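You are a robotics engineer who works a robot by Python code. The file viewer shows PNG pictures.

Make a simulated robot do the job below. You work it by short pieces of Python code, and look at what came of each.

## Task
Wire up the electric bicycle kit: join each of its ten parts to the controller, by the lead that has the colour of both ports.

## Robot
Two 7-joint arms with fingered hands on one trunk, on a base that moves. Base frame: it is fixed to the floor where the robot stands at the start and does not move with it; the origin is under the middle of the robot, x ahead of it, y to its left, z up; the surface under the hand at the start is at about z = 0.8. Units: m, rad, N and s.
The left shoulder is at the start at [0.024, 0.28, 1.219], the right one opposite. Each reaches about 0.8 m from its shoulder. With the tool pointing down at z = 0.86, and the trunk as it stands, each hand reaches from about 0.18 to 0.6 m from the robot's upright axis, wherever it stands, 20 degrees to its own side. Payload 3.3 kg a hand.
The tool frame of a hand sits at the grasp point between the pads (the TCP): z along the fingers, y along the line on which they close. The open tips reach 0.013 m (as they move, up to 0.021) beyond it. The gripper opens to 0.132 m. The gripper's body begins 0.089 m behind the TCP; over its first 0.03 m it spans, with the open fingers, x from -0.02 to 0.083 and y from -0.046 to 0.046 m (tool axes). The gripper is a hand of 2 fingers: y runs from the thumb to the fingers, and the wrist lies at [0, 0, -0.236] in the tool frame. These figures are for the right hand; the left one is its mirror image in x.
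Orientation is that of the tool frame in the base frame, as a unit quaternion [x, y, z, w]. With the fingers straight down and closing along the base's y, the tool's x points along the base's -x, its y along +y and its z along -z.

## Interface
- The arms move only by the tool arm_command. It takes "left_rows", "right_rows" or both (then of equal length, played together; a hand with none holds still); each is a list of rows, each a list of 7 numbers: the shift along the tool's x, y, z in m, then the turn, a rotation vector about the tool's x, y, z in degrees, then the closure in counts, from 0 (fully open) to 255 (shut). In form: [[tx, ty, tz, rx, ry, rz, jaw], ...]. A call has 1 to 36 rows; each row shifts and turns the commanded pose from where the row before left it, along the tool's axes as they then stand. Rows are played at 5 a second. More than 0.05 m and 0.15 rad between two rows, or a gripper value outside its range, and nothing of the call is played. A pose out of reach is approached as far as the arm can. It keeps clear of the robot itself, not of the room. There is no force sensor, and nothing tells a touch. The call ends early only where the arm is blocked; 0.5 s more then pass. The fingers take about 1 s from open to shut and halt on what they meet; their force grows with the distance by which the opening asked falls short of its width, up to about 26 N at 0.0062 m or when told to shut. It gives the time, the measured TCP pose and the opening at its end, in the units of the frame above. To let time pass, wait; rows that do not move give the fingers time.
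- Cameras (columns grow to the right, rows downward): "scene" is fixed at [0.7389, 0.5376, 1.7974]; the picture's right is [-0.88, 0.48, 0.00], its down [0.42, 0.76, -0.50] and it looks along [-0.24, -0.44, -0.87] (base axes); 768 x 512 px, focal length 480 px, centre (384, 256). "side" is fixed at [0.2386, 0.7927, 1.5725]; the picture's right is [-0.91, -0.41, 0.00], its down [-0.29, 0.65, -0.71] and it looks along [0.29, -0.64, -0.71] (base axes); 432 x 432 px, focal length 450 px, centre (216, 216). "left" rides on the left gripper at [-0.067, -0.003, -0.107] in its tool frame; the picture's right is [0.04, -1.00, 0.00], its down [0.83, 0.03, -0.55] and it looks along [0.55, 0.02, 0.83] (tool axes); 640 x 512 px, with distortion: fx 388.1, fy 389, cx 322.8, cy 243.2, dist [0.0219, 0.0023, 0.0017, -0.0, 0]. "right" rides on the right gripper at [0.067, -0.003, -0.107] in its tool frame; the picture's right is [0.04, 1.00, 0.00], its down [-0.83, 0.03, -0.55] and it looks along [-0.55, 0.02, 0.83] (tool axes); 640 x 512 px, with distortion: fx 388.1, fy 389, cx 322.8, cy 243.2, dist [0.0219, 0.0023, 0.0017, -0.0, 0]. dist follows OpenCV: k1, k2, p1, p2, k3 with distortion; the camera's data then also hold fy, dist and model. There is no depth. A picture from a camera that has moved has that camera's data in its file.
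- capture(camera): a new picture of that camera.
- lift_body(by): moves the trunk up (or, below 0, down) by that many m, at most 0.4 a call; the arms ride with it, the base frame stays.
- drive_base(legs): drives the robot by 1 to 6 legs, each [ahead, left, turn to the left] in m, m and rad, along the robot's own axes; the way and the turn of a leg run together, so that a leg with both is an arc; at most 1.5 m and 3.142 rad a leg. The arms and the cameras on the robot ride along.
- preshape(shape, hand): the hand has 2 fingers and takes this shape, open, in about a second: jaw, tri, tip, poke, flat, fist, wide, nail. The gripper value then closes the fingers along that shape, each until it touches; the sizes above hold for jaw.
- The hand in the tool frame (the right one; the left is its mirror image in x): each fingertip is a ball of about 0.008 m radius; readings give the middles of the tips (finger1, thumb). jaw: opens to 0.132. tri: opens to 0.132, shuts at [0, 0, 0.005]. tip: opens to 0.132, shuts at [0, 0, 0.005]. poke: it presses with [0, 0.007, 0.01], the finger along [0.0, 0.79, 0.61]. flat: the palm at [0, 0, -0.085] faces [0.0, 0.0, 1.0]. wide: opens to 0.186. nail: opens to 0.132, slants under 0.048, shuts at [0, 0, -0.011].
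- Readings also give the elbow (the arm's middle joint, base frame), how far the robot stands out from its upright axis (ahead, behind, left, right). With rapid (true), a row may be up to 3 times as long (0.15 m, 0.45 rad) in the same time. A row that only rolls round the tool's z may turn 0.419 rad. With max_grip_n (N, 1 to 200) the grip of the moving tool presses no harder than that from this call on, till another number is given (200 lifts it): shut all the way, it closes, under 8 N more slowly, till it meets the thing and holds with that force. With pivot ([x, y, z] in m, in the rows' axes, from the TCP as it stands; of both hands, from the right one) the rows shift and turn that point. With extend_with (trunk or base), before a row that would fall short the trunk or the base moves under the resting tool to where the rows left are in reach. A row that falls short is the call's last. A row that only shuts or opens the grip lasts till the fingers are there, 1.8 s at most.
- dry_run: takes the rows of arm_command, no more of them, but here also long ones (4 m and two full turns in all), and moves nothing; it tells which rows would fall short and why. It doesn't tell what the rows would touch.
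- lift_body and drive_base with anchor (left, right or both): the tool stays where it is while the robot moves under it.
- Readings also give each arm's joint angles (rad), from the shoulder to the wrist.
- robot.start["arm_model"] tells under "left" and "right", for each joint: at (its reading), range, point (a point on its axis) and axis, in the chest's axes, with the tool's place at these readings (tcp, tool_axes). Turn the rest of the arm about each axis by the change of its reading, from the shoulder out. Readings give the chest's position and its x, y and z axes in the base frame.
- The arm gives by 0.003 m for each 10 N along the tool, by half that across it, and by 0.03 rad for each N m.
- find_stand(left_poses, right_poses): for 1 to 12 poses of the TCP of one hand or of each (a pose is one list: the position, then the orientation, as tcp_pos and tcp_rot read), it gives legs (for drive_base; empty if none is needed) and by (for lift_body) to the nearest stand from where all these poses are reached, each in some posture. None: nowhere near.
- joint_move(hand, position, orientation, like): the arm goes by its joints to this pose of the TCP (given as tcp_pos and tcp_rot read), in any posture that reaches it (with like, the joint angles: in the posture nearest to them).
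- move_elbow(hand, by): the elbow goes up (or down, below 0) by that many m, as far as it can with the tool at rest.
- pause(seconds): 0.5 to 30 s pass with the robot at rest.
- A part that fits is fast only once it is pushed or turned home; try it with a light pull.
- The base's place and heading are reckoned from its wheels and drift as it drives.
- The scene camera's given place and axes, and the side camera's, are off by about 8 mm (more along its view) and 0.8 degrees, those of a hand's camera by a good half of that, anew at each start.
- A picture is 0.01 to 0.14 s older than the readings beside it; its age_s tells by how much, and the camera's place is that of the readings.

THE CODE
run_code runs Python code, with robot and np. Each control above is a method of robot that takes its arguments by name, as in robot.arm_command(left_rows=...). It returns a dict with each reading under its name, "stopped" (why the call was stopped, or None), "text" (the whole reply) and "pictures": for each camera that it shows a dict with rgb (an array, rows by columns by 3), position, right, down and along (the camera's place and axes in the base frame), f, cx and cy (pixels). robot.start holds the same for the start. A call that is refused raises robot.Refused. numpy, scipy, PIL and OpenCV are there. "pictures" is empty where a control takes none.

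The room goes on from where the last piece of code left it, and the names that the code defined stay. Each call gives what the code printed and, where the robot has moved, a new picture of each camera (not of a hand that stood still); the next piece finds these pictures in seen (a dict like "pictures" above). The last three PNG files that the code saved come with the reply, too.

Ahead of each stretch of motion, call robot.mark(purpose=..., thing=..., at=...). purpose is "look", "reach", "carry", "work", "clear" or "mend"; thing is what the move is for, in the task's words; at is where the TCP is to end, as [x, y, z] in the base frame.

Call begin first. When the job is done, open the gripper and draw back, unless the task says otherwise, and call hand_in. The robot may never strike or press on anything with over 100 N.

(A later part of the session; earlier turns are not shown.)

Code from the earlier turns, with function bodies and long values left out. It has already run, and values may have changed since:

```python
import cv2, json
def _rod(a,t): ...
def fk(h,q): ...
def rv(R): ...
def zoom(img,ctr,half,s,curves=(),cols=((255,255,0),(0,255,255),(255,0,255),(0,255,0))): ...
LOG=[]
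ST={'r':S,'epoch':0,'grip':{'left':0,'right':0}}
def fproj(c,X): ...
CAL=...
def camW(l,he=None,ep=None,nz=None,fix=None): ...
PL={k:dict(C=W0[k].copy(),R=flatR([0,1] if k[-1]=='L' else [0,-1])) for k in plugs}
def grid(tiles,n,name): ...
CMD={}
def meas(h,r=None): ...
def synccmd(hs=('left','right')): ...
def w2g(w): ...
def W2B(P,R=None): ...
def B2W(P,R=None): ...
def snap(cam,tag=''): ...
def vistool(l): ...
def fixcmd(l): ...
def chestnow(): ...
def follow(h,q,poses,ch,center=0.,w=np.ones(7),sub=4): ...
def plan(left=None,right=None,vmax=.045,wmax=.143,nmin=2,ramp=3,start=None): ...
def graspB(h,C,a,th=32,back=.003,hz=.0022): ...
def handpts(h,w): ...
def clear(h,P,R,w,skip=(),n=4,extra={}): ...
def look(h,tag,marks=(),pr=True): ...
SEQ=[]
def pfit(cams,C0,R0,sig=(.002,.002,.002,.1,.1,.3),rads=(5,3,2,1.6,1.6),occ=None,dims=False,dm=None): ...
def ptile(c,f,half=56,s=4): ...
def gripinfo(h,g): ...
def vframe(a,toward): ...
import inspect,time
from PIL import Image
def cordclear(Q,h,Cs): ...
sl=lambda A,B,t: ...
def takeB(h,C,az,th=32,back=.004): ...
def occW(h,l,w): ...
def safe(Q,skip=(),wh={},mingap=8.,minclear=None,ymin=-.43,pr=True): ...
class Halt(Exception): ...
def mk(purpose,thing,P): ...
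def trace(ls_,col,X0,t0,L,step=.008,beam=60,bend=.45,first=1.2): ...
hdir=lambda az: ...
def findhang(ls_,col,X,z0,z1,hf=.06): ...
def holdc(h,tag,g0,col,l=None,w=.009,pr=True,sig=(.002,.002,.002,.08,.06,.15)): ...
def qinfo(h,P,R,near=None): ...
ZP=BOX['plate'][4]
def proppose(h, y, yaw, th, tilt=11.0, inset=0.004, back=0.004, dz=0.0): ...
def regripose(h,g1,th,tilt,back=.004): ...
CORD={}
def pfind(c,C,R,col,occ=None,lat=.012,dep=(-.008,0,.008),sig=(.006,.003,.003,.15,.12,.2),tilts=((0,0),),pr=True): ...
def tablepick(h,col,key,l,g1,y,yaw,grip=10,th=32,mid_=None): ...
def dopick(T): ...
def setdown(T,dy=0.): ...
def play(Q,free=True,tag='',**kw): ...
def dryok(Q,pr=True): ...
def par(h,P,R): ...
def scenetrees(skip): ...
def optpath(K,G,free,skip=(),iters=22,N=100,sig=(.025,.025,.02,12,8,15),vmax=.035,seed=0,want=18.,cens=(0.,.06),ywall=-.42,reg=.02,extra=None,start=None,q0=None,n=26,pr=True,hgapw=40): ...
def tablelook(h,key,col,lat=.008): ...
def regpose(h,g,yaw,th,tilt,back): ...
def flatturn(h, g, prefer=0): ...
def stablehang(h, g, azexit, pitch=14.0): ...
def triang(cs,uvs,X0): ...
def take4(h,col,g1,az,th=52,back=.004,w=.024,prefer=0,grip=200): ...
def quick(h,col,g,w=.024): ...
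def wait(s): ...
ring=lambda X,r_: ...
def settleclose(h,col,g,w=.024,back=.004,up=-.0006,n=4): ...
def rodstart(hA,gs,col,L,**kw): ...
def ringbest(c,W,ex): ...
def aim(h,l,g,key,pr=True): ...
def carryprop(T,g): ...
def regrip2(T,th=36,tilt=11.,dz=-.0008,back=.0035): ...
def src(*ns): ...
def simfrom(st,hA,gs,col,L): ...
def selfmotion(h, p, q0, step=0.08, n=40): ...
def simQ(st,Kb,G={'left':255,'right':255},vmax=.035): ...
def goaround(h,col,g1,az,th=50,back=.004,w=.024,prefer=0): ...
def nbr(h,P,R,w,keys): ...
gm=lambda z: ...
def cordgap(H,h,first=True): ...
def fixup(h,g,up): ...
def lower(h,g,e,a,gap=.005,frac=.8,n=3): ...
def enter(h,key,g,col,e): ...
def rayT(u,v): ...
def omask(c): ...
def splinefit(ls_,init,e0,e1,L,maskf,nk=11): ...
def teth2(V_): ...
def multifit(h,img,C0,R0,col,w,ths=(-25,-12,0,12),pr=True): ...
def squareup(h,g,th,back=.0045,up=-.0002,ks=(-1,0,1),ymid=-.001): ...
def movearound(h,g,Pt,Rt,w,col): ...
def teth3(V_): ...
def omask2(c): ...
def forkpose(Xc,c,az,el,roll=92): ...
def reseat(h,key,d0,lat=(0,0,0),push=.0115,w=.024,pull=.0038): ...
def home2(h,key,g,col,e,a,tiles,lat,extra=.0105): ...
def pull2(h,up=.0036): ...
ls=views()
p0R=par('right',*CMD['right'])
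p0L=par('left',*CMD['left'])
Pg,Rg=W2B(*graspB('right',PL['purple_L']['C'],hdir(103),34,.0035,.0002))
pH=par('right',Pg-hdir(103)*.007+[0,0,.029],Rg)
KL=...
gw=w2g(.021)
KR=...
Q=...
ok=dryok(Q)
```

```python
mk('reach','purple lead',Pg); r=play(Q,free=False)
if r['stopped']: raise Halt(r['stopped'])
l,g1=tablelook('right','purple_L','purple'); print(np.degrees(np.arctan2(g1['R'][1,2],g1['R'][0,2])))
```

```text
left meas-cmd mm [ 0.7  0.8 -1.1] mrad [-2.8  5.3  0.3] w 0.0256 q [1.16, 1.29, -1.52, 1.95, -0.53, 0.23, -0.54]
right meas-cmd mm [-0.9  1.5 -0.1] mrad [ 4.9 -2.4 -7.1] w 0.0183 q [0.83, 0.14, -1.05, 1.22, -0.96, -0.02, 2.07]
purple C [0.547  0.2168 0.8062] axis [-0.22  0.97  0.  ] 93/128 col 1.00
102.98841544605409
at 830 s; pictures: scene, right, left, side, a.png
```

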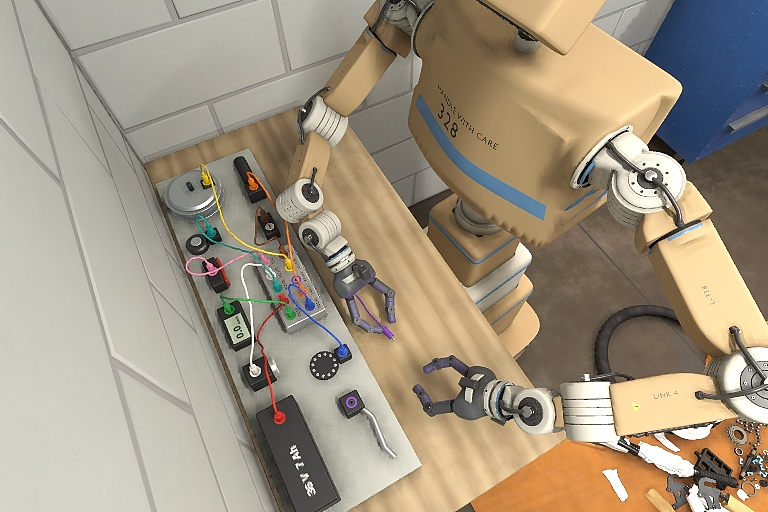

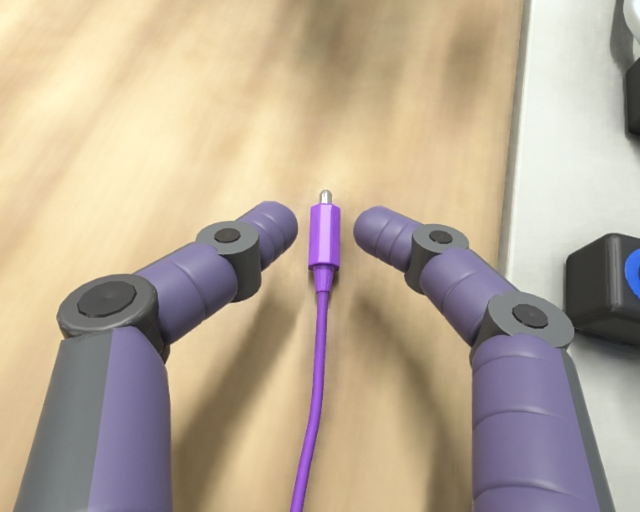

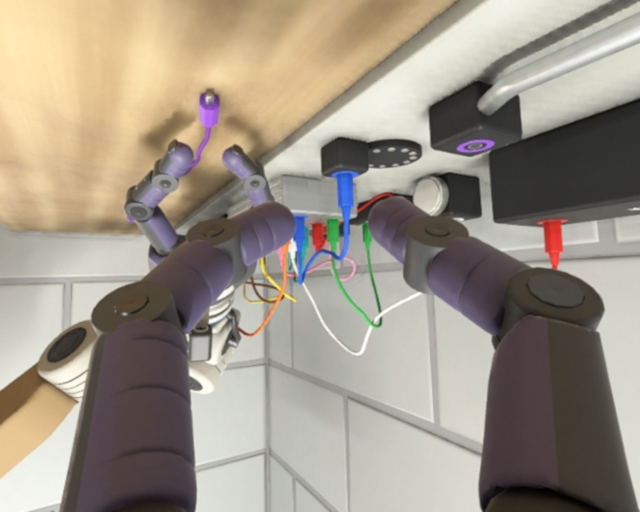

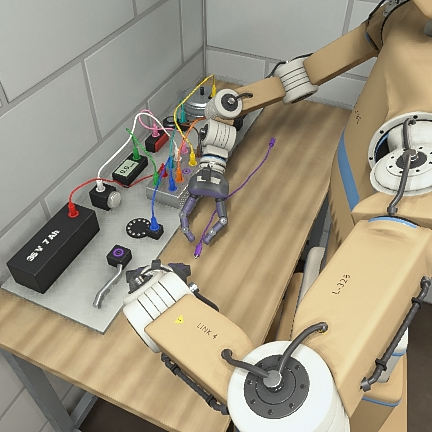

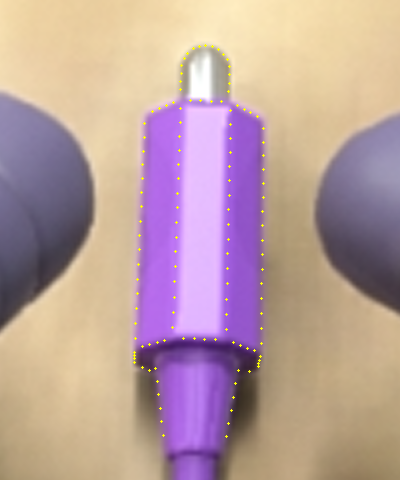

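```python
T=tablepick('right','purple','purple_L',l,g1,0.18,42,th=34); print(T['ok'])
K=np.array([par('right',p,r_) for p,r_,_ in [(T['Pg'],T['Rg'],0)]+T['KC'][1:]])
tp,tc,bx=scenetrees(('purple_L',)); q=np.array(ST['r']['right_joint angles']); seq=T['Q1']['right']+plan(right=T['KC'],vmax=.022,ramp=1,start={'right':(T['Pg'],T['Rg'])})['right']; ch=chestnow(); o=follow('right',q,seq,ch); out=[]
for (p,r_,_),qq in zip(seq,o):
    hp,nm=handpts('right',.0175); X=p+hp[:,:3]@r_.T; pts=ch[0]+fk('right',qq[:7])[2]@ch[1].T; fa=np.array([pts[3]+(pts[4]-pts[3])*u for u in(0,.33,.66,1)]+[pts[5]]); X=np.vstack([X,fa]); rr=np.r_[hp[:,3],.06,.055,.05,.048,.048]
    d=tc.query(np.array([B2W(x) for x in X]))[0]-.002-rr; out.append((int(d.min()*1e3),(nm+['e','f1','f2','w1','w2'])[d.argmin()]))
print(out)
```

```text
right vis-cmd mm [0.5 0.7 2.1] mrad [ 5.7 -1.2 -2.8]
right n13 margin 0.48(q2) end [0.41, 0.15, -1.08, 1.61, 0.04, -0.77, 2.07] elbow y -0.23..-0.18 z>0.95 clear ((7.5, 'ctrl', 'fmid'), 12)
arm gap 0.231 hand gap ((139.0, 'fnail', 'fball'), 0)
plate clearance on the carry 1.0
True
[(-3, 'w1'), (-8, 'w1'), (-11, 'w1'), (-12, 'w1'), (-6, 'w1'), (11, 'w1'), (31, 'w1'), (51, 'w1'), (62, 'fknuck'), (63, 'fmid'), (58, 'fmid'), (52, 'fmid'), (50, 'fmid')]
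at 830 s; pictures: none, as the robot has not moved
```

```python
def armcord(h,seq,w=.0175,skip=()):
    tp,tc,bx=scenetrees(skip); ch=chestnow(); o=follow(h,np.array(ST['r'][h+'_joint angles']),seq,ch); out=[]; hp,nm=handpts(h,w)
    for (p,r_,_),qq in zip(seq,o):
        X=p+hp[:,:3]@r_.T; pts=ch[0]+fk(h,qq[:7])[2]@ch[1].T; fa=np.array([pts[3]+(pts[4]-pts[3])*u for u in(0,.33,.66,1)]+[pts[5]]); X=np.vstack([X,fa]); rr=np.r_[hp[:,3],.06,.055,.05,.048,.048]
        d=tc.query(np.array([B2W(x) for x in X]))[0]-.002-rr; out.append((int(d.min()*1e3),(list(nm)+['e','f1','f2','w1','w2'])[d.argmin()]))
    return out
print(armcord('right',[(*CMD['right'],0)]))
for daz,th in ((-3,38),(-4,38),(-3,41)):
    gg=dict(g1,R=_rod(np.array([0,0,1.]),np.radians(daz))@g1['R']); T=tablepick('right','purple','purple_L',l,gg,0.18,42,th=th)
    seq=T['Q1']['right']+plan(right=T['KC'],vmax=.022,ramp=1,start={'right':(T['Pg'],T['Rg'])})['right']; print(daz,th,T['ok'],armcord('right',seq)[:7])
```

```text
[(0, 'w1')]
right vis-cmd mm [0. 0. 0.] mrad [0. 0. 0.]
right n12 margin 0.50(q2) end [0.5, 0.16, -1.12, 1.61, -0.07, -0.86, 2.23] elbow y -0.23..-0.19 z>0.97 clear ((6.4, 'ctrl', 'fmid'), 11)
arm gap 0.225 hand gap ((139.2, 'fnail', 'fball'), 0)
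plate clearance on the carry 0.6
-3 38 True [(2, 'w1'), (3, 'w1'), (1, 'w1'), (0, 'w1'), (7, 'w1'), (24, 'w1'), (41, 'w1')]
right vis-cmd mm [0. 0. 0.] mrad [0. 0. 0.]
right n12 margin 0.50(q2) end [0.5, 0.16, -1.12, 1.61, -0.07, -0.86, 2.23] elbow y -0.23..-0.19 z>0.97 clear ((6.4, 'ctrl', 'fmid'), 11)
arm gap 0.225 hand gap ((139.4, 'fnail', 'fball'), 0)
plate clearance on the carry 0.6
-4 38 True [(3, 'w1'), (6, 'w1'), (4, 'w1'), (3, 'w1'), (9, 'w1'), (26, 'w1'), (43, 'w1')]
right vis-cmd mm [0. 0. 0.] mrad [0. 0. 0.]
right n12 margin 0.48(q2) end [0.56, 0.15, -1.14, 1.6, -0.19, -0.92, 2.37] elbow y -0.22..-0.18 z>0.98 clear ((5.8, 'ctrl', 'fmid'), 11)
arm gap 0.221 hand gap ((139.2, 'fnail', 'fball'), 0)
plate clearance on the carry 0.3
-3 41 True [(5, 'w1'), (9, 'w1'), (6, 'w1'), (4, 'w1'), (12, 'w1'), (25, 'w1'), (40, 'w1')]
at 830 s; pictures: none, as the robot has not moved
```

```python
gg=dict(g1,R=_rod(np.array([0,0,1.]),np.radians(-3.5))@g1['R']); T=tablepick('right','purple','purple_L',l,gg,0.18,42,th=40)
if T['ok']: dopick(T)
```

```text
right vis-cmd mm [0. 0. 0.] mrad [0. 0. 0.]
right n12 margin 0.49(q2) end [0.54, 0.15, -1.14, 1.6, -0.15, -0.9, 2.32] elbow y -0.22..-0.19 z>0.97 clear ((6.0, 'ctrl', 'fmid'), 11)
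arm gap 0.222 hand gap ((139.2, 'fnail', 'fball'), 0)
plate clearance on the carry 0.4
right meas-cmd mm [ 0.3 -1.3  3. ] mrad [7.  0.7 1.6] w 0.0196 q [0.82, 0.09, -1.09, 1.19, -0.93, -0.15, 2.11]
right meas-cmd mm [-1.1 -0.7  5. ] mrad [2.3 3.6 4.7] w 0.006 q [0.82, 0.09, -1.09, 1.19, -0.94, -0.15, 2.11]
ball z 0.8096 -> 0.8111 [[-0.0002, 0.0129, 0.0065], [-0.0001, -0.014, 0.0055]]
right meas-cmd mm [-2.8  1.2  2.5] mrad [-1.1 -4.1  6.8] w 0.0087 q [0.54, 0.16, -1.15, 1.63, -0.13, -0.92, 2.32]
at        up -5.2 side -0.2 along 3.3 theta 39.6 yaw -3.4 roll 2.2 (107/149) col 1.00 w 0.0087
shut      up -5.9 side -0.5 along 2.9 theta 40.1 yaw -2.9 roll 3.2 (90/117) col 1.00 w 0.0087
propped   up -4.2 side -1.4 along 1.7 theta 44.2 yaw -2.5 roll -2.7 (86/104) col 0.74 w 0.0087
plug [0.6192 0.1826 0.8173] want [0.6236 0.183  0.8164]
at 835 s; pictures: scene, right, side, a.png
```

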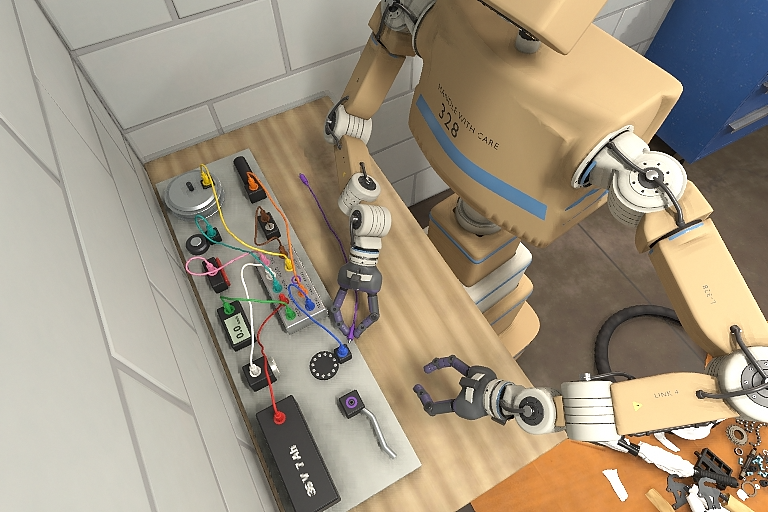

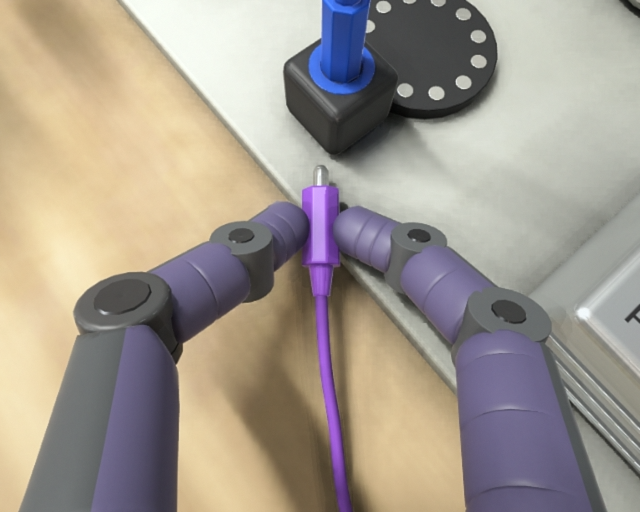

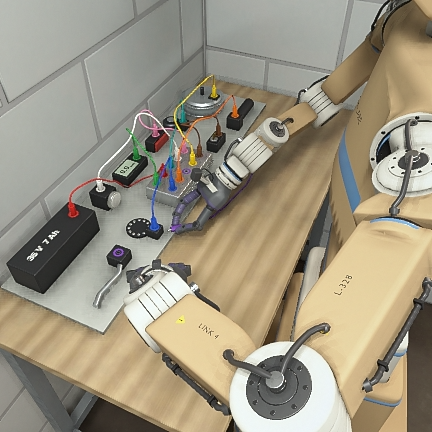

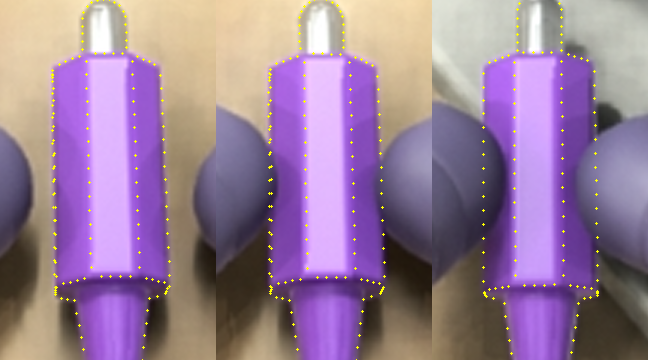

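```python
T['Cq']=T['Cq']+[.001,0,0]; g2=setdown(T); print(np.round(g2['C'],4),np.round(g2['R'][:,2],3),g2['good']); grid(SEQ,1,'/tmp/a.png')
gg=dict(g2); gg['C']=g2['C'].copy(); gg['C'][2]=ZP+.0064
for th in (50,53):
    Pt,Rt=W2B(*regripose('right',gg,th,14,.006)); Pt=Pt-[0,0,.0008]; P,R=CMD['right']; m=3
    Qr={'right':[(P+(Pt-P)*u,sl(R,Rt,u),w2g(.019)) for u in np.arange(1,m+1)/m]}
    o=follow('right',ST['r']['right_joint angles'],Qr['right'],chestnow()); print(th,dryok(Qr),np.round(o[-1],2).tolist(),clear('right',*B2W(Pt,Rt),.018,skip=('table',),n=3))
```

```text
move [ 5.4  0.4 -0.8] [(2.7, 'ctrl', 'fmid'), (22.3, 'pedal', 'tball')]
right meas-cmd mm [-0.4  1.3  1.7] mrad [-1.4 -8.2  1.2] w 0.0182 q [0.55, 0.15, -1.14, 1.6, -0.14, -0.91, 2.31]
purple C [0.6236 0.1825 0.8183] axis [ 0.66  0.75 -0.  ] 104/121 col 0.96
[0.6236 0.1825 0.8183] [ 0.66   0.752 -0.001] 104
50 True [0.65, 0.03, -1.25, 1.53, -0.14, -1.21, 2.25, 0.0, 0.43, -0.17, 0.99] [(0.6, 'plate', 'fnail'), (14.4, 'ctrl', 'fmid'), (26.9, 'pedal', 'tball')]
53 True [0.64, -0.02, -1.18, 1.49, -0.23, -1.26, 2.27, 0.0, 0.43, -0.16, 0.99] [(0.4, 'plate', 'fnail'), (15.0, 'ctrl', 'fmid'), (26.9, 'pedal', 'tball')]
at 836 s; pictures: scene, right, side, a.png
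```

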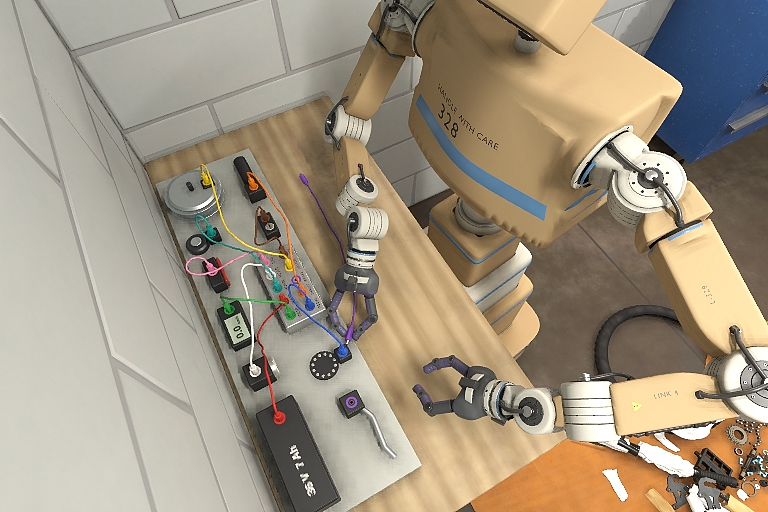

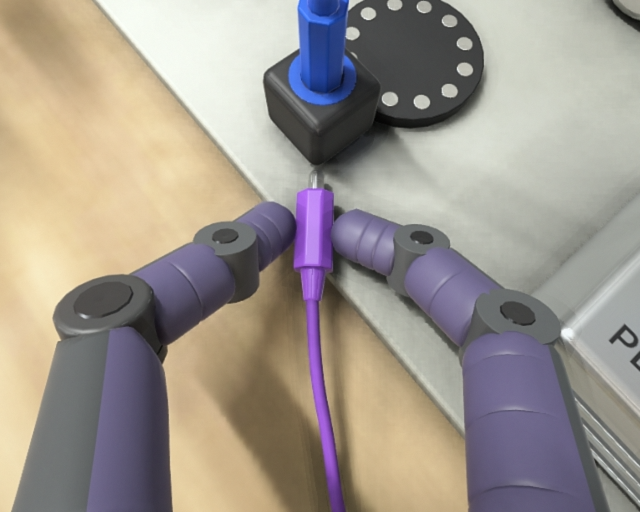

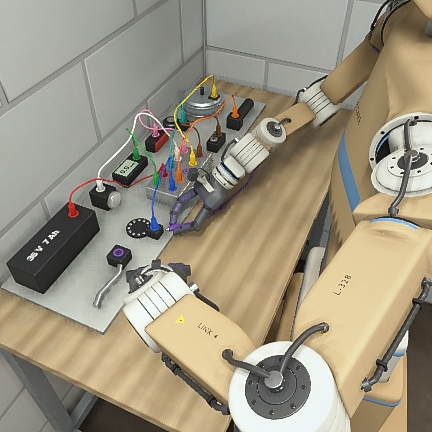

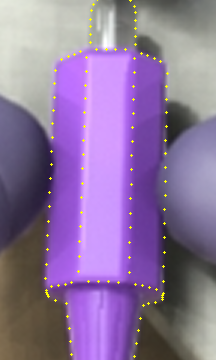

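```python
def holdw(h,tag,g0,col,w=.009,l=None):
    l=l or snap(h,tag); best=None; n0=len(SEQ)
    for dz in (-.004,0,.004):
        for du in (-.002,.001):
            g=holdc(h,tag,dict(g0,C=g0['C']+g0['R'][:,2]*dz+g0['R'][:,0]*du),col,l=l,w=w,pr=False)
            if best is None or g['good']*(.3+g['cs'])>best['good']*(.3+best['cs']): best=g
    del SEQ[n0:]; SEQ.append(ptile(best['tc'],best,(36,60),3)); print(tag.ljust(9),gripinfo(h,best),'col %.2f'%best['cs'],'w',ST['r'][h+'_width']); return best
h='right'; g1_=T['g2']; fixcmd(T['l2']); g1_['C'][2]=ZP+.0066; Pt,Rt=W2B(*regripose(h,g1_,51,14,.005)); Pt=Pt+[0,0,-.0008]; P,R=CMD[h]; gc=w2g(.0195)
m=max(2,int(np.linalg.norm(rv(R.T@Rt))/.135)+1); mk('reach','purple lead',Pt); play({h:[(P+(Pt-P)*u+[0,0,.0007*(u<1)],sl(R,Rt,u),gc) for u in np.arange(1,m+1)/m]},free=False)
SEQ.clear(); g=holdw(h,'around',dict(C=Rt.T@(W2B(g1_['C'])-Pt),R=Rt.T@g1_['R']),'purple',w=.018); print(ST['r']['right_fingertips']); grid(SEQ,1,'/tmp/a.png')
```

```text
right vis-cmd mm [-0.   0.   2.2] mrad [-1.9 -8.4  3.3]
right meas-cmd mm [-1.7  3.8  1.8] mrad [11.1  3.4 -2. ] w 0.0185 q [0.64, 0.01, -1.23, 1.54, -0.14, -1.24, 2.24]
around    up -0.3 side 0.3 along 2.2 theta 46.4 yaw -1.8 roll 9.2 (58/128) col 0.99 w 0.0185
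[[0.0003, 0.0159, 0.0049], [-0.0001, -0.0157, 0.004]]
at 837 s; pictures: scene, right, side, a.png
```

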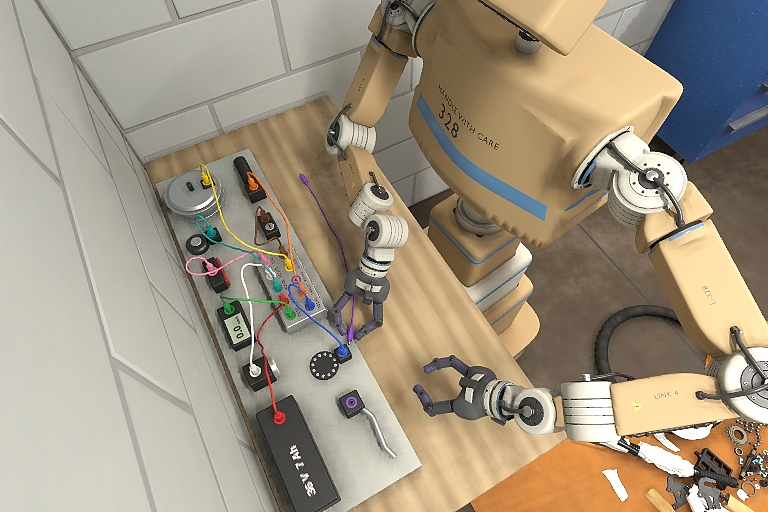

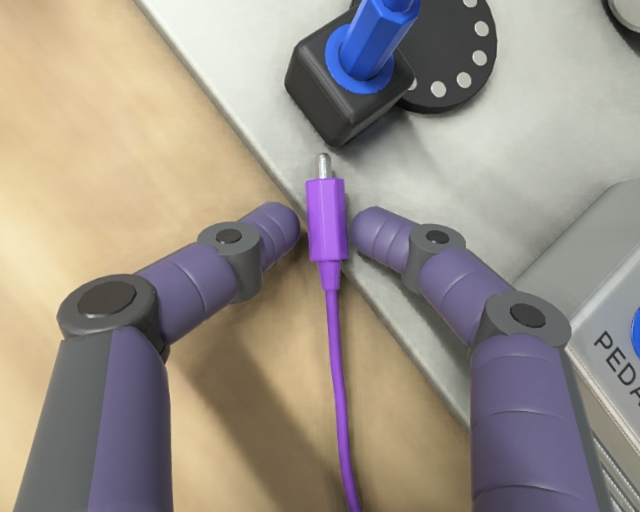

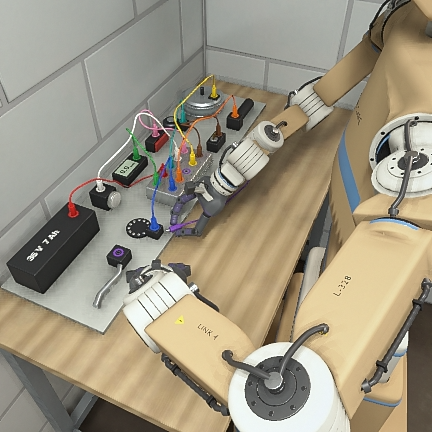

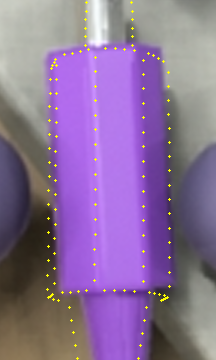

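```python
l=look(h,'around',pr=False); c=camW(l); P,R=vistool(l); print(list(l['rings']),np.round((P-B2W(meas(h)[0]))*1e3,1))
best=None
for ro in (0,11,22,33):
    k=pfit([c],g1_['C'],_rod(g1_['R'][:,2],np.radians(ro))@vframe(g1_['R'][:,2]*[1,1,0],[0,0,1.]),(.001,.003,.003,.1,.01,.1),rads=(5,3,2,1.6),occ=occW(h,l,.0185))
    gk=dict(k,C=R.T@(k['C']-P),R=R.T@k['R']); print(ro,np.round(k['C'],4),np.round(k['R'][:,2],3),gripinfo(h,gk))
    if best is None or k['good']>best[0]['good']: best=(k,gk)
Image.fromarray(ptile(c,best[0],(36,60),5)).save('/tmp/a.png'); print(np.round([P+R@np.array(f) for f in ST['r']['right_fingertips']],4))
```

```text
[] [ 0.7 -1.   1.6]
0 [0.6224 0.183  0.8188] [0.618 0.786 0.005] up -1.0 side 1.3 along 3.0 theta 51.7 yaw -3.1 roll -21.1 (50/101)
11 [0.6225 0.1833 0.8179] [0.604 0.796 0.028] up -1.9 side 0.9 along 3.3 theta 53.2 yaw -3.7 roll -5.0 (58/124)
22 [0.6224 0.1835 0.8177] [0.613 0.789 0.035] up -2.1 side 0.7 along 3.4 theta 53.4 yaw -3.0 roll 1.7 (51/116)
33 [0.6222 0.1834 0.8187] [0.603 0.796 0.042] up -1.1 side 0.8 along 3.1 theta 54.0 yaw -3.6 roll 4.0 (59/128)
[[0.6312 0.1717 0.823 ]
 [0.6075 0.1914 0.816 ]]
at 837 s; pictures: a.png
```

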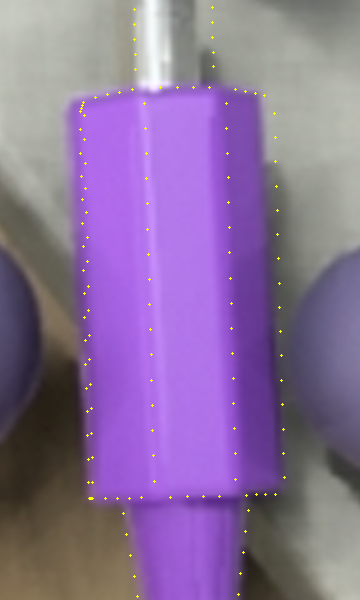

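```python
g=best[1]; P,R=CMD[h]; a=R@g['R'][:,2]; a[2]=0; P1=P-a*.002-[0,0,.0012]
play({h:[(P1,R,w2g(.0185)),(P1,R,w2g(.014)),(P1,R,w2g(.010)),(P1,R,255.)]},free=False,max_grip_n=200); SEQ.clear(); g=dict(g,C=g['C']-R.T@(P1-P)*.8); gR=holdw(h,'shut',g,'purple'); print(ST['r']['right_fingertips']); grid(SEQ,1,'/tmp/a.png')
```

```text
right meas-cmd mm [1.6 1.2 1.6] mrad [ 8.2  0.  -8.4] w 0.0179 q [0.64, 0.02, -1.23, 1.54, -0.13, -1.24, 2.24]
shut      up 0.6 side 1.7 along 3.9 theta 54.8 yaw -4.1 roll 0.8 (101/119) col 0.84 w 0.0179
[[-0.0005, 0.0124, 0.003], [0.0, -0.0106, 0.0024]]
at 838 s; pictures: scene, right, side, a.png
```

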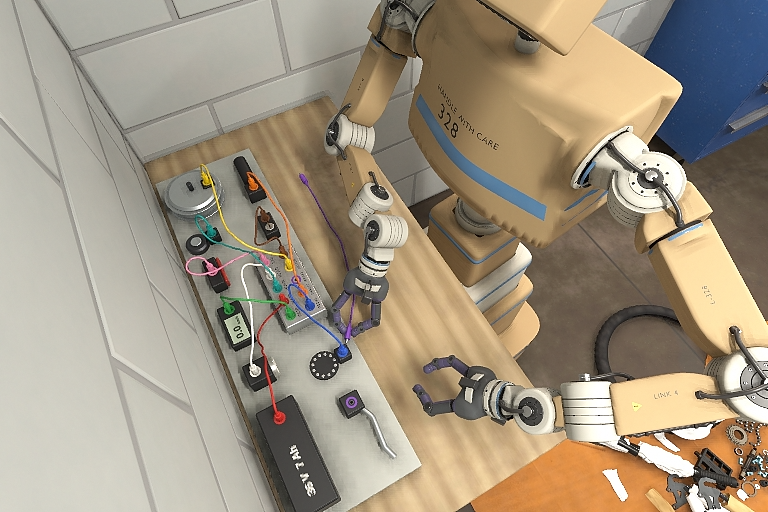

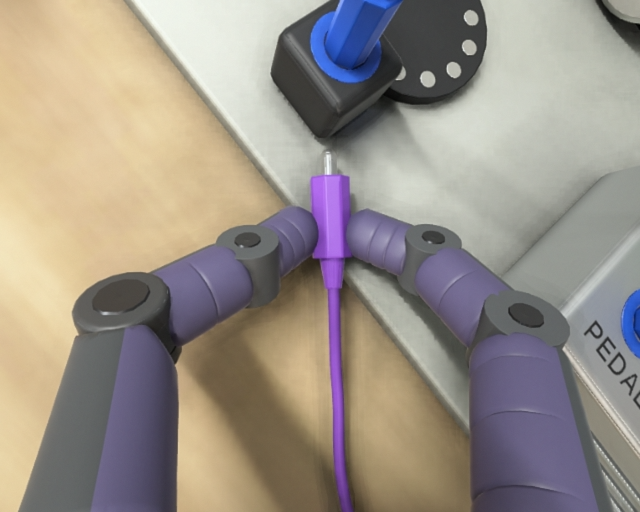

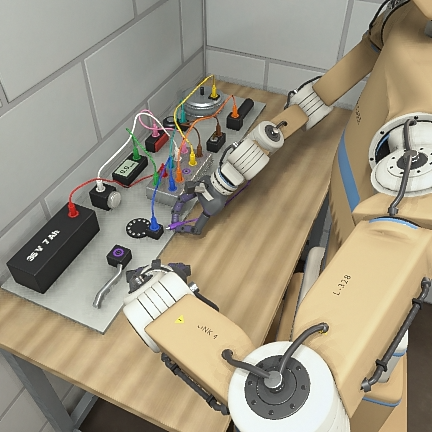

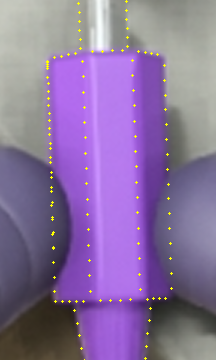

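```python
print(np.round(par('right',*CMD['right']),3))
for azx in (-70,-55,-40):
    for P in ((.55,.18,1.315),(.54,.24,1.315),(.56,.22,1.315),(.52,.28,1.315)):
        R=stablehang('right',gR,azx,12); P=np.array(P); X=P+hdir(azx)*.06-[0,0,.435]; o=[]
        for az in (-70,-50,-30):
            Pl,Rl=takeB('left',X,az,48); qi=qinfo('left',Pl,Rl); o.append((az,qi and qi[1]))
        print(azx,P,np.round(par('right',P,R)[3:]),qinfo('right',P,R),np.round(X,2),o)
for az in (-60,-45,-30,-15):
    Pl,Rl=takeB('left',CAL['W']['p_purple']+[0,0,.013],az,48); print(az,qinfo('left',Pl,Rl),clear('left',Pl,Rl,.028,n=2))
```

```text
[ 0.617  0.176  0.818 32.093 48.943 21.613]
-70 [0.55  0.18  1.315] [55. -7. 80.] ([1.1, -0.2, -1.1, 2.4, 1.3, -1.4, -0.3], 0.13, [0.49, -0.1, 1.09]) [0.57 0.12 0.88] [(-70, 0.65), (-50, 0.45), (-30, 0.38)]
-70 [0.54  0.24  1.315] [55. -7. 80.] ([1.2, -0.1, -1.0, 2.2, -0.1, -1.3, 1.2], 0.3, [0.52, -0.13, 1.11]) [0.56 0.18 0.88] [(-70, 0.6), (-50, 0.37), (-30, 0.26)]
-70 [0.56  0.22  1.315] [55. -7. 80.] ([1.1, -0.1, -0.8, 2.2, -0.6, -1.2, 1.4], 0.3, [0.51, -0.13, 1.1]) [0.58 0.16 0.88] [(-70, 0.68), (-50, 0.46), (-30, 0.35)]
-70 [0.52  0.28  1.315] [55. -7. 80.] ([1.5, -0.1, -1.2, 2.1, -0.1, -1.3, 1.5], 0.28, [0.53, -0.12, 1.19]) [0.54 0.22 0.88] [(-70, 0.53), (-50, 0.3), (-30, 0.16)]
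-55 [0.55  0.18  1.315] [70. -7. 80.] ([1.6, 0.5, -1.1, 2.3, -0.4, -0.7, 2.0], 0.22, [0.54, -0.29, 1.22]) [0.58 0.13 0.88] [(-70, 0.71), (-50, 0.5), (-30, 0.42)]
-55 [0.54  0.24  1.315] [70. -7. 80.] ([1.5, 0.2, -1.1, 2.1, -0.4, -0.8, 1.8], 0.37, [0.55, -0.21, 1.19]) [0.57 0.19 0.88] [(-70, 0.66), (-50, 0.42), (-30, 0.3)]
-55 [0.56  0.22  1.315] [70. -7. 80.] ([1.4, 0.3, -1.0, 2.1, -0.4, -0.7, 1.8], 0.37, [0.55, -0.24, 1.19]) [0.59 0.17 0.88] [(-70, 0.71), (-50, 0.51), (-30, 0.39)]
-55 [0.52  0.28  1.315] [70. -7. 80.] ([1.4, 0.0, -1.0, 2.1, -0.4, -0.9, 1.7], 0.42, [0.54, -0.16, 1.17]) [0.55 0.23 0.88] [(-70, 0.59), (-50, 0.35), (-30, 0.21)]
-40 [0.55  0.18  1.315] [85. -7. 80.] ([1.4, 0.5, -0.9, 2.1, -0.4, -0.2, 1.8], 0.4, [0.54, -0.3, 1.17]) [0.6  0.14 0.88] [(-70, 0.74), (-50, 0.54), (-30, 0.44)]
-40 [0.54  0.24  1.315] [85. -7. 80.] ([1.4, 0.3, -1.1, 2.0, -0.4, -0.3, 1.8], 0.51, [0.55, -0.24, 1.19]) [0.59 0.2  0.88] [(-70, 0.67), (-50, 0.47), (-30, 0.33)]
-40 [0.56  0.22  1.315] [85. -7. 80.] ([1.4, 0.4, -1.0, 2.0, -0.4, -0.2, 1.8], 0.53, [0.54, -0.26, 1.19]) [0.61 0.18 0.88] [(-70, 0.76), (-50, 0.55), (-30, 0.43)]
-40 [0.52  0.28  1.315] [85. -7. 80.] ([1.4, 0.2, -1.1, 1.9, -0.4, -0.4, 1.7], 0.56, [0.55, -0.2, 1.18]) [0.57 0.24 0.88] [(-70, 0.65), (-50, 0.41), (-30, 0.24)]
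-60 ([1.2, 0.7, -1.4, 1.2, -0.7, 0.3, -0.7], 0.75, [0.37, 0.54, 1.13]) [(8.0, 'brake', 'fnail'), (40.2, 'plate', 'fnail')]
-45 ([1.0, 0.8, -1.2, 1.5, -0.7, -0.0, -0.5], 0.81, [0.34, 0.56, 1.1]) [(8.0, 'brake', 'fnail'), (40.2, 'plate', 'fnail')]
-30 ([0.9, 0.8, -1.2, 1.7, -0.6, -0.4, -0.3], 0.8, [0.32, 0.56, 1.09]) [(8.0, 'brake', 'tnail'), (40.2, 'plate', 'fnail')]
-15 ([0.8, 0.8, -1.1, 1.8, -0.5, -0.7, -0.1], 0.69, [0.32, 0.54, 1.06]) [(8.5, 'brake', 'tnail'), (40.2, 'plate', 'fnail')]
at 838 s; pictures: none, as the robot has not moved
```

```python
ph=par('right',np.array([.55,.235,1.315]),stablehang('right',gR,-52,12)); p0=par('right',*CMD['right'])
K=np.array([p0+[-.003,-.003,.018,0,-1,2],[.585,.155,.95,45,32,40],[.56,.18,1.14,62,8,64],ph])
Q,Kb=optpath({'right':K},{'right':255.},{'right':[(1,(.008,.01,.012,6,5,8)),(2,(.008,.01,.012,6,5,8))]},skip=('plate','table'),iters=12,vmax=.03)
print(len(Q['right']))
if dryok(Q):
    mk('carry','purple lead',ph[:3]); r=play(Q,free=False,max_grip_n=20); wait(2); SEQ.clear(); gR=holdw('right','lifted',gR,'purple'); print(ST['r']['right_fingertips']); grid(SEQ,1,'/tmp/a.png')
```

```text
right end q [1.53, 0.29, -1.18, 2.1, -0.31, -0.65, 1.82] elbow [0.55, -0.24, 1.21] min y -0.274 margin 0.28
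   clearance 14.3 (mid 46.7) body 0.050
   gap 141 {'rightlen': 3.1, 't': 1.7}
cost 4.8 -> 4.8 4 s
right [[0.614, 0.173, 0.836, 32.0, 48.0, 24.0], [0.586, 0.159, 0.952, 43.0, 32.0, 38.0], [0.562, 0.184, 1.139, 61.0, 7.0, 64.0], [0.55, 0.235, 1.315, 73.0, -7.0, 80.0]]
19
right meas-cmd mm [ 4.1  0.2 -2.8] mrad [-6.3  8.4 -5.3] w 0.0123 q [1.74, 0.34, -1.41, 2.11, -0.14, -0.65, 1.96]
lifted    up -1.4 side -0.1 along 5.4 theta 54.6 yaw 1.1 roll 3.7 (74/125) col 0.94 w 0.0121
[[-0.0006, 0.0113, 0.0039], [0.0003, -0.0131, 0.0041]]
at 844 s; pictures: scene, right, side, a.png
```

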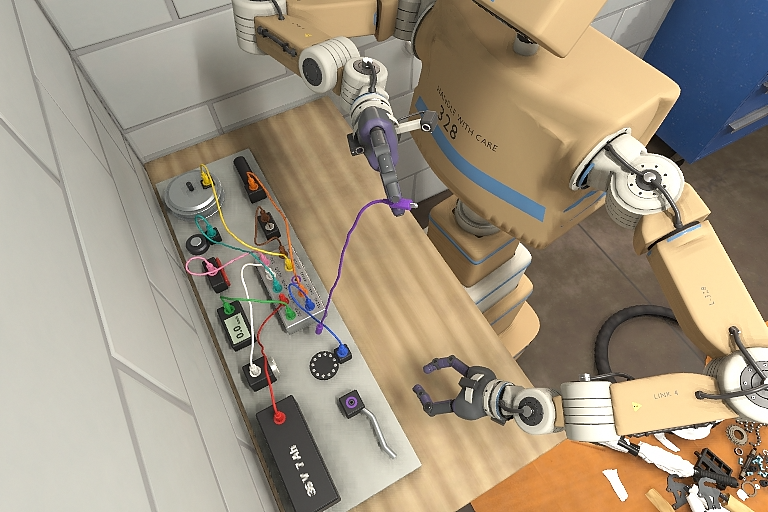

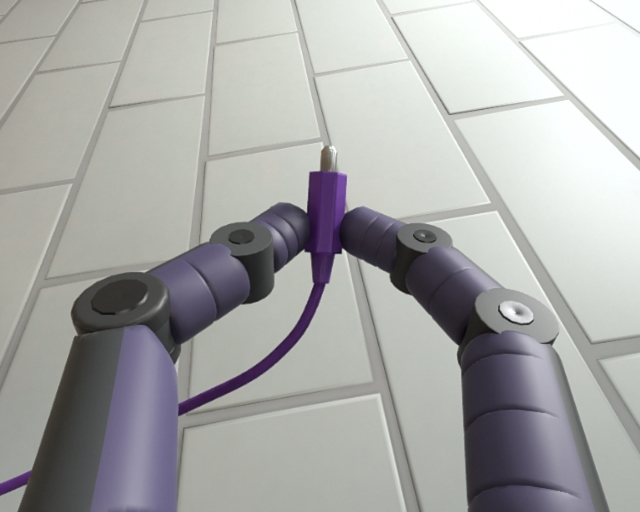

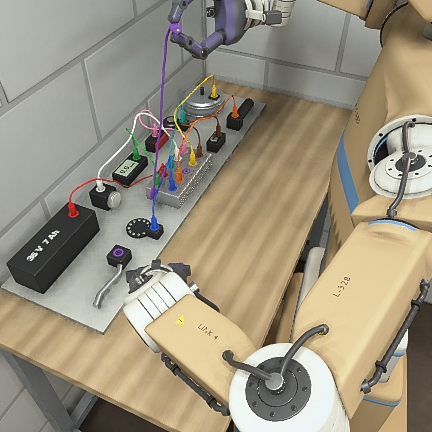

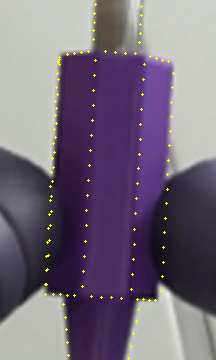

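```python
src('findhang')
for i in range(6):
    ls=[snap('scene'),snap('side'),look('left','v',pr=False)]; X=findhang(ls,'purple',(.60,.19),.85,.92,.11); time.sleep(.25)
Image.fromarray(ls[2]['c']['rgb']).save('/tmp/a.png')
```

```text
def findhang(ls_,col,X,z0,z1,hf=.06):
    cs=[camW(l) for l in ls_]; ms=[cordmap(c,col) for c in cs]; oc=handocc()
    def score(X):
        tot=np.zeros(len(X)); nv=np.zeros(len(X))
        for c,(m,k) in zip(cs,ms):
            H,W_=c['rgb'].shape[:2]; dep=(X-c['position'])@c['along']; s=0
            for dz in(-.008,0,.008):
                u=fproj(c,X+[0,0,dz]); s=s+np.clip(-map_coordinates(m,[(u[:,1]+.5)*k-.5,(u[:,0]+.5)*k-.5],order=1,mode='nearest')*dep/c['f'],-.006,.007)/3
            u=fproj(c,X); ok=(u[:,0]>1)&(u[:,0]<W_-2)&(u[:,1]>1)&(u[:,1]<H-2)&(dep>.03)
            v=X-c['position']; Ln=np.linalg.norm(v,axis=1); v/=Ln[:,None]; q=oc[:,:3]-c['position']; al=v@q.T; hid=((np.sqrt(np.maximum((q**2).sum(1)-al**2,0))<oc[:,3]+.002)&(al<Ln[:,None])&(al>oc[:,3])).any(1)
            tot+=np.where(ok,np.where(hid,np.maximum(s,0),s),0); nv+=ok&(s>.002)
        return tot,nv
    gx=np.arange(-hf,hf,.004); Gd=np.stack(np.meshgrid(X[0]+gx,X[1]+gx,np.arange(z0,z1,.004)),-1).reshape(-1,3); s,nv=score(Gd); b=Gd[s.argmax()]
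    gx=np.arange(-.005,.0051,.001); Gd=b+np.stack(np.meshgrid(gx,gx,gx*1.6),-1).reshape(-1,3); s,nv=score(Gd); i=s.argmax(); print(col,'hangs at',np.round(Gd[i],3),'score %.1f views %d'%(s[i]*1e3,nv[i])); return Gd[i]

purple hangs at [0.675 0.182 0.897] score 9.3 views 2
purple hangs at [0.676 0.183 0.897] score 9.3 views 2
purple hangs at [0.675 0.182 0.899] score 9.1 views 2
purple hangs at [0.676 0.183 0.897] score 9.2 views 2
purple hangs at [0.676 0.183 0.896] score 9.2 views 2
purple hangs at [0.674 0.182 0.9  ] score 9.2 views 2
at 848 s; pictures: a.png
```

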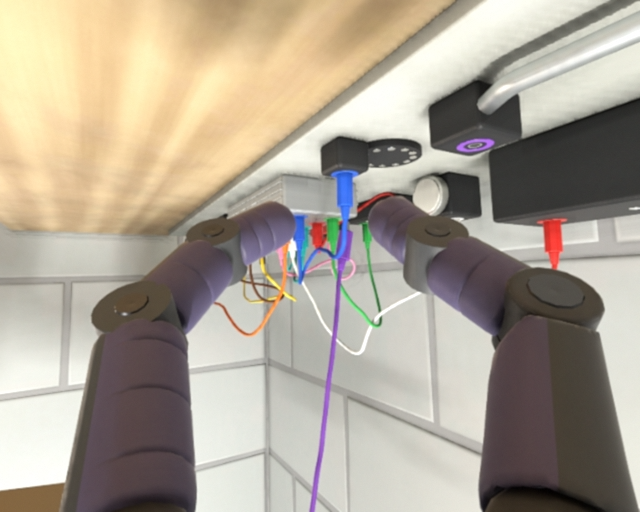

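```python
t=[]
for l_ in ls:
    c=camW(l_); u=fproj(c,np.array([[.672,.185,.895]]))[0]; hf=45 if l_['cam']!='left' else 70; t.append(cv2.resize(zoom(c['rgb'],u,hf,250/hf),(500,500)))
grid(t,3,'/tmp/a.png')
pp=trace(ls,'purple',X+[0,0,.015],[-.2,0,1.],.40); print(np.round(pp[::5],3).tolist()); print(np.round(B2W(meas('right')[0]),3))
```

```text
[[0.674, 0.182, 0.915], [0.682, 0.182, 0.882], [0.697, 0.147, 0.879], [0.715, 0.113, 0.883], [0.735, 0.079, 0.876], [0.749, 0.043, 0.869], [0.772, 0.01, 0.868], [0.792, -0.021, 0.853], [0.809, -0.05, 0.831], [0.825, -0.079, 0.809], [0.843, -0.112, 0.804]]
[0.554 0.235 1.312]
at 848 s; pictures: a.png
```

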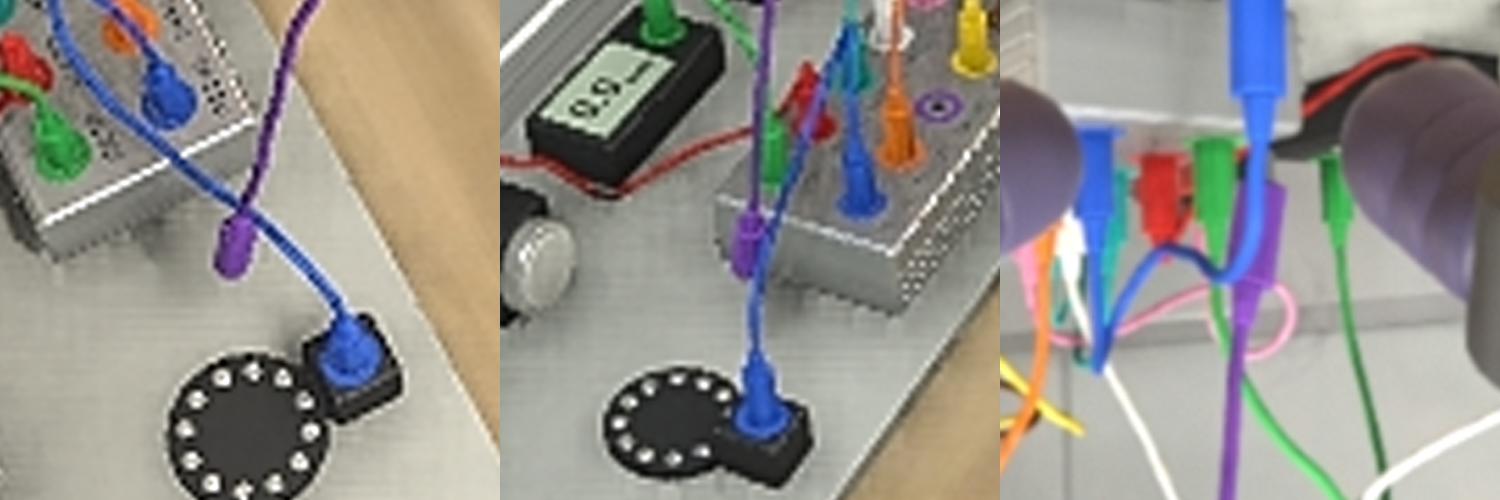

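```python
synccmd(('right',)); P,R=CMD['right']
d=[[.012,0,.002],[.036,-.001,.006],[.06,-.002,.014],[.075,-.003,.028],[.08,-.003,.044],[.08,-.003,.054]]
back=np.cumsum([.5,1,1,1,1,1,.9,.3]); back/=back[-1]
d+=[[.08*(1-u),-.003*(1-u),.055-.006*max(u-.5,0)*2] for u in back]
Q={'right':[(P+np.array(x),R,255.) for x in d]}
if dryok(Q):
    mk('mend','purple lead',Q['right'][-1][0]); play(Q,free=False); wait(1.5)
    Xg=B2W(meas('right')[0])+hdir(-52)*.06-[0,0,.43]
    for i in range(5):
        ls=[snap('scene'),snap('side'),look('left','v',pr=False)]; X=findhang(ls,'purple',Xg[:2],Xg[2]-.03,Xg[2]+.03,.09); time.sleep(.15)
    Image.fromarray(ls[2]['c']['rgb']).save('/tmp/a.png')
```

```text
right meas-cmd mm [-1.1  0.1 -0.7] mrad [0. 0. 0.] w 0.0124 q [1.86, 0.33, -1.32, 2.06, -0.3, -0.6, 2.13]
purple hangs at [0.625 0.196 0.933] score 16.7 views 3
purple hangs at [0.615 0.197 0.932] score 15.6 views 3
purple hangs at [0.615 0.197 0.932] score 15.6 views 3
purple hangs at [0.615 0.197 0.932] score 15.6 views 3
purple hangs at [0.615 0.197 0.932] score 15.8 views 3
at 854 s; pictures: scene, right, side, a.png
```

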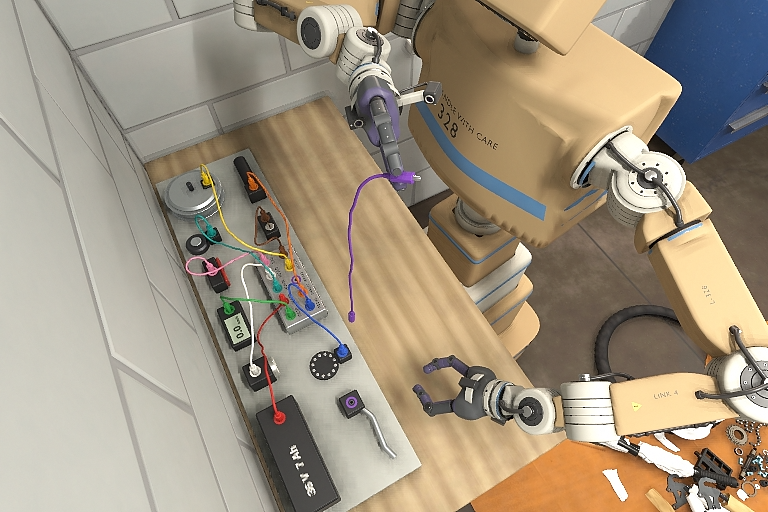

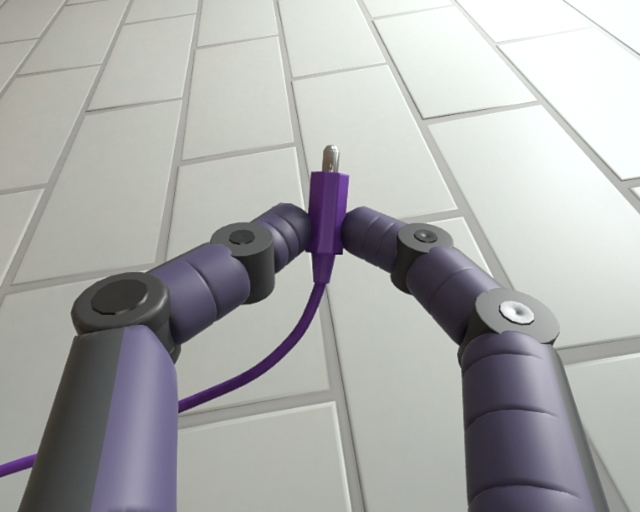

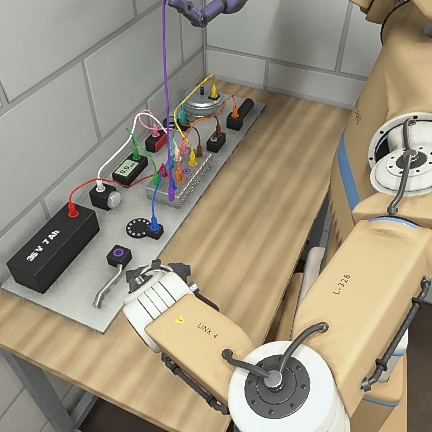

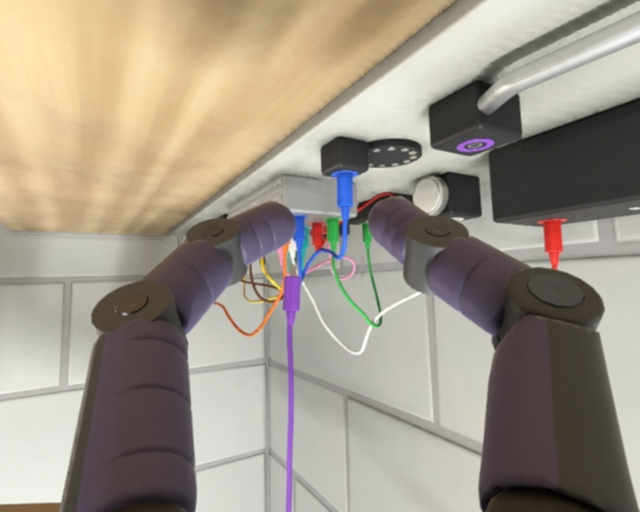

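```python
wait(3)
for i in range(3):
    ls=[snap('scene'),snap('side'),look('left','v',pr=False)]; X=findhang(ls,'purple',(.605,.195),.91,.955,.05); wait(.5)
c=camW(ls[2]); g1=pfind(c,X,vframe([0,0,-1.],X-c['position']),'purple',occ=occW('left',ls[2],.024),lat=.007,dep=(-.004,0,.004),sig=(.0025,.003,.003,.08,.12,.2)); Image.fromarray(ptile(c,g1,(20,34),8)).save('/tmp/a.png')
for az in range(-75,-25,10):
    Pa,Ra=takeB('left',g1['C'],az,48); g=dict(C=Ra.T@(g1['C']-Pa),R=Ra.T@g1['R']); print(az,'flatturn %.1f'%np.degrees(flatturn('left',g)),qinfo('left',Pa,Ra)[1],armcord('left',[(Pa,Ra,0)]*3,.024)[-1])
```

```text
purple hangs at [0.613 0.197 0.932] score 15.9 views 3
purple hangs at [0.613 0.197 0.932] score 15.8 views 3
purple hangs at [0.613 0.197 0.932] score 15.6 views 3
purple C [0.6157 0.1923 0.9305] axis [ 0.03  0.05 -1.  ] 104/145 col 0.89
-75 flatturn 14.5 0.63 (32, 'tnail')
-65 flatturn -20.5 0.62 (32, 'tnail')
-55 flatturn -10.5 0.55 (33, 'tnail')
-45 flatturn -0.5 0.45 (35, 'tnail')
-35 flatturn 9.6 0.37 (36, 'tnail')
at 859 s; pictures: scene, side, a.png
```

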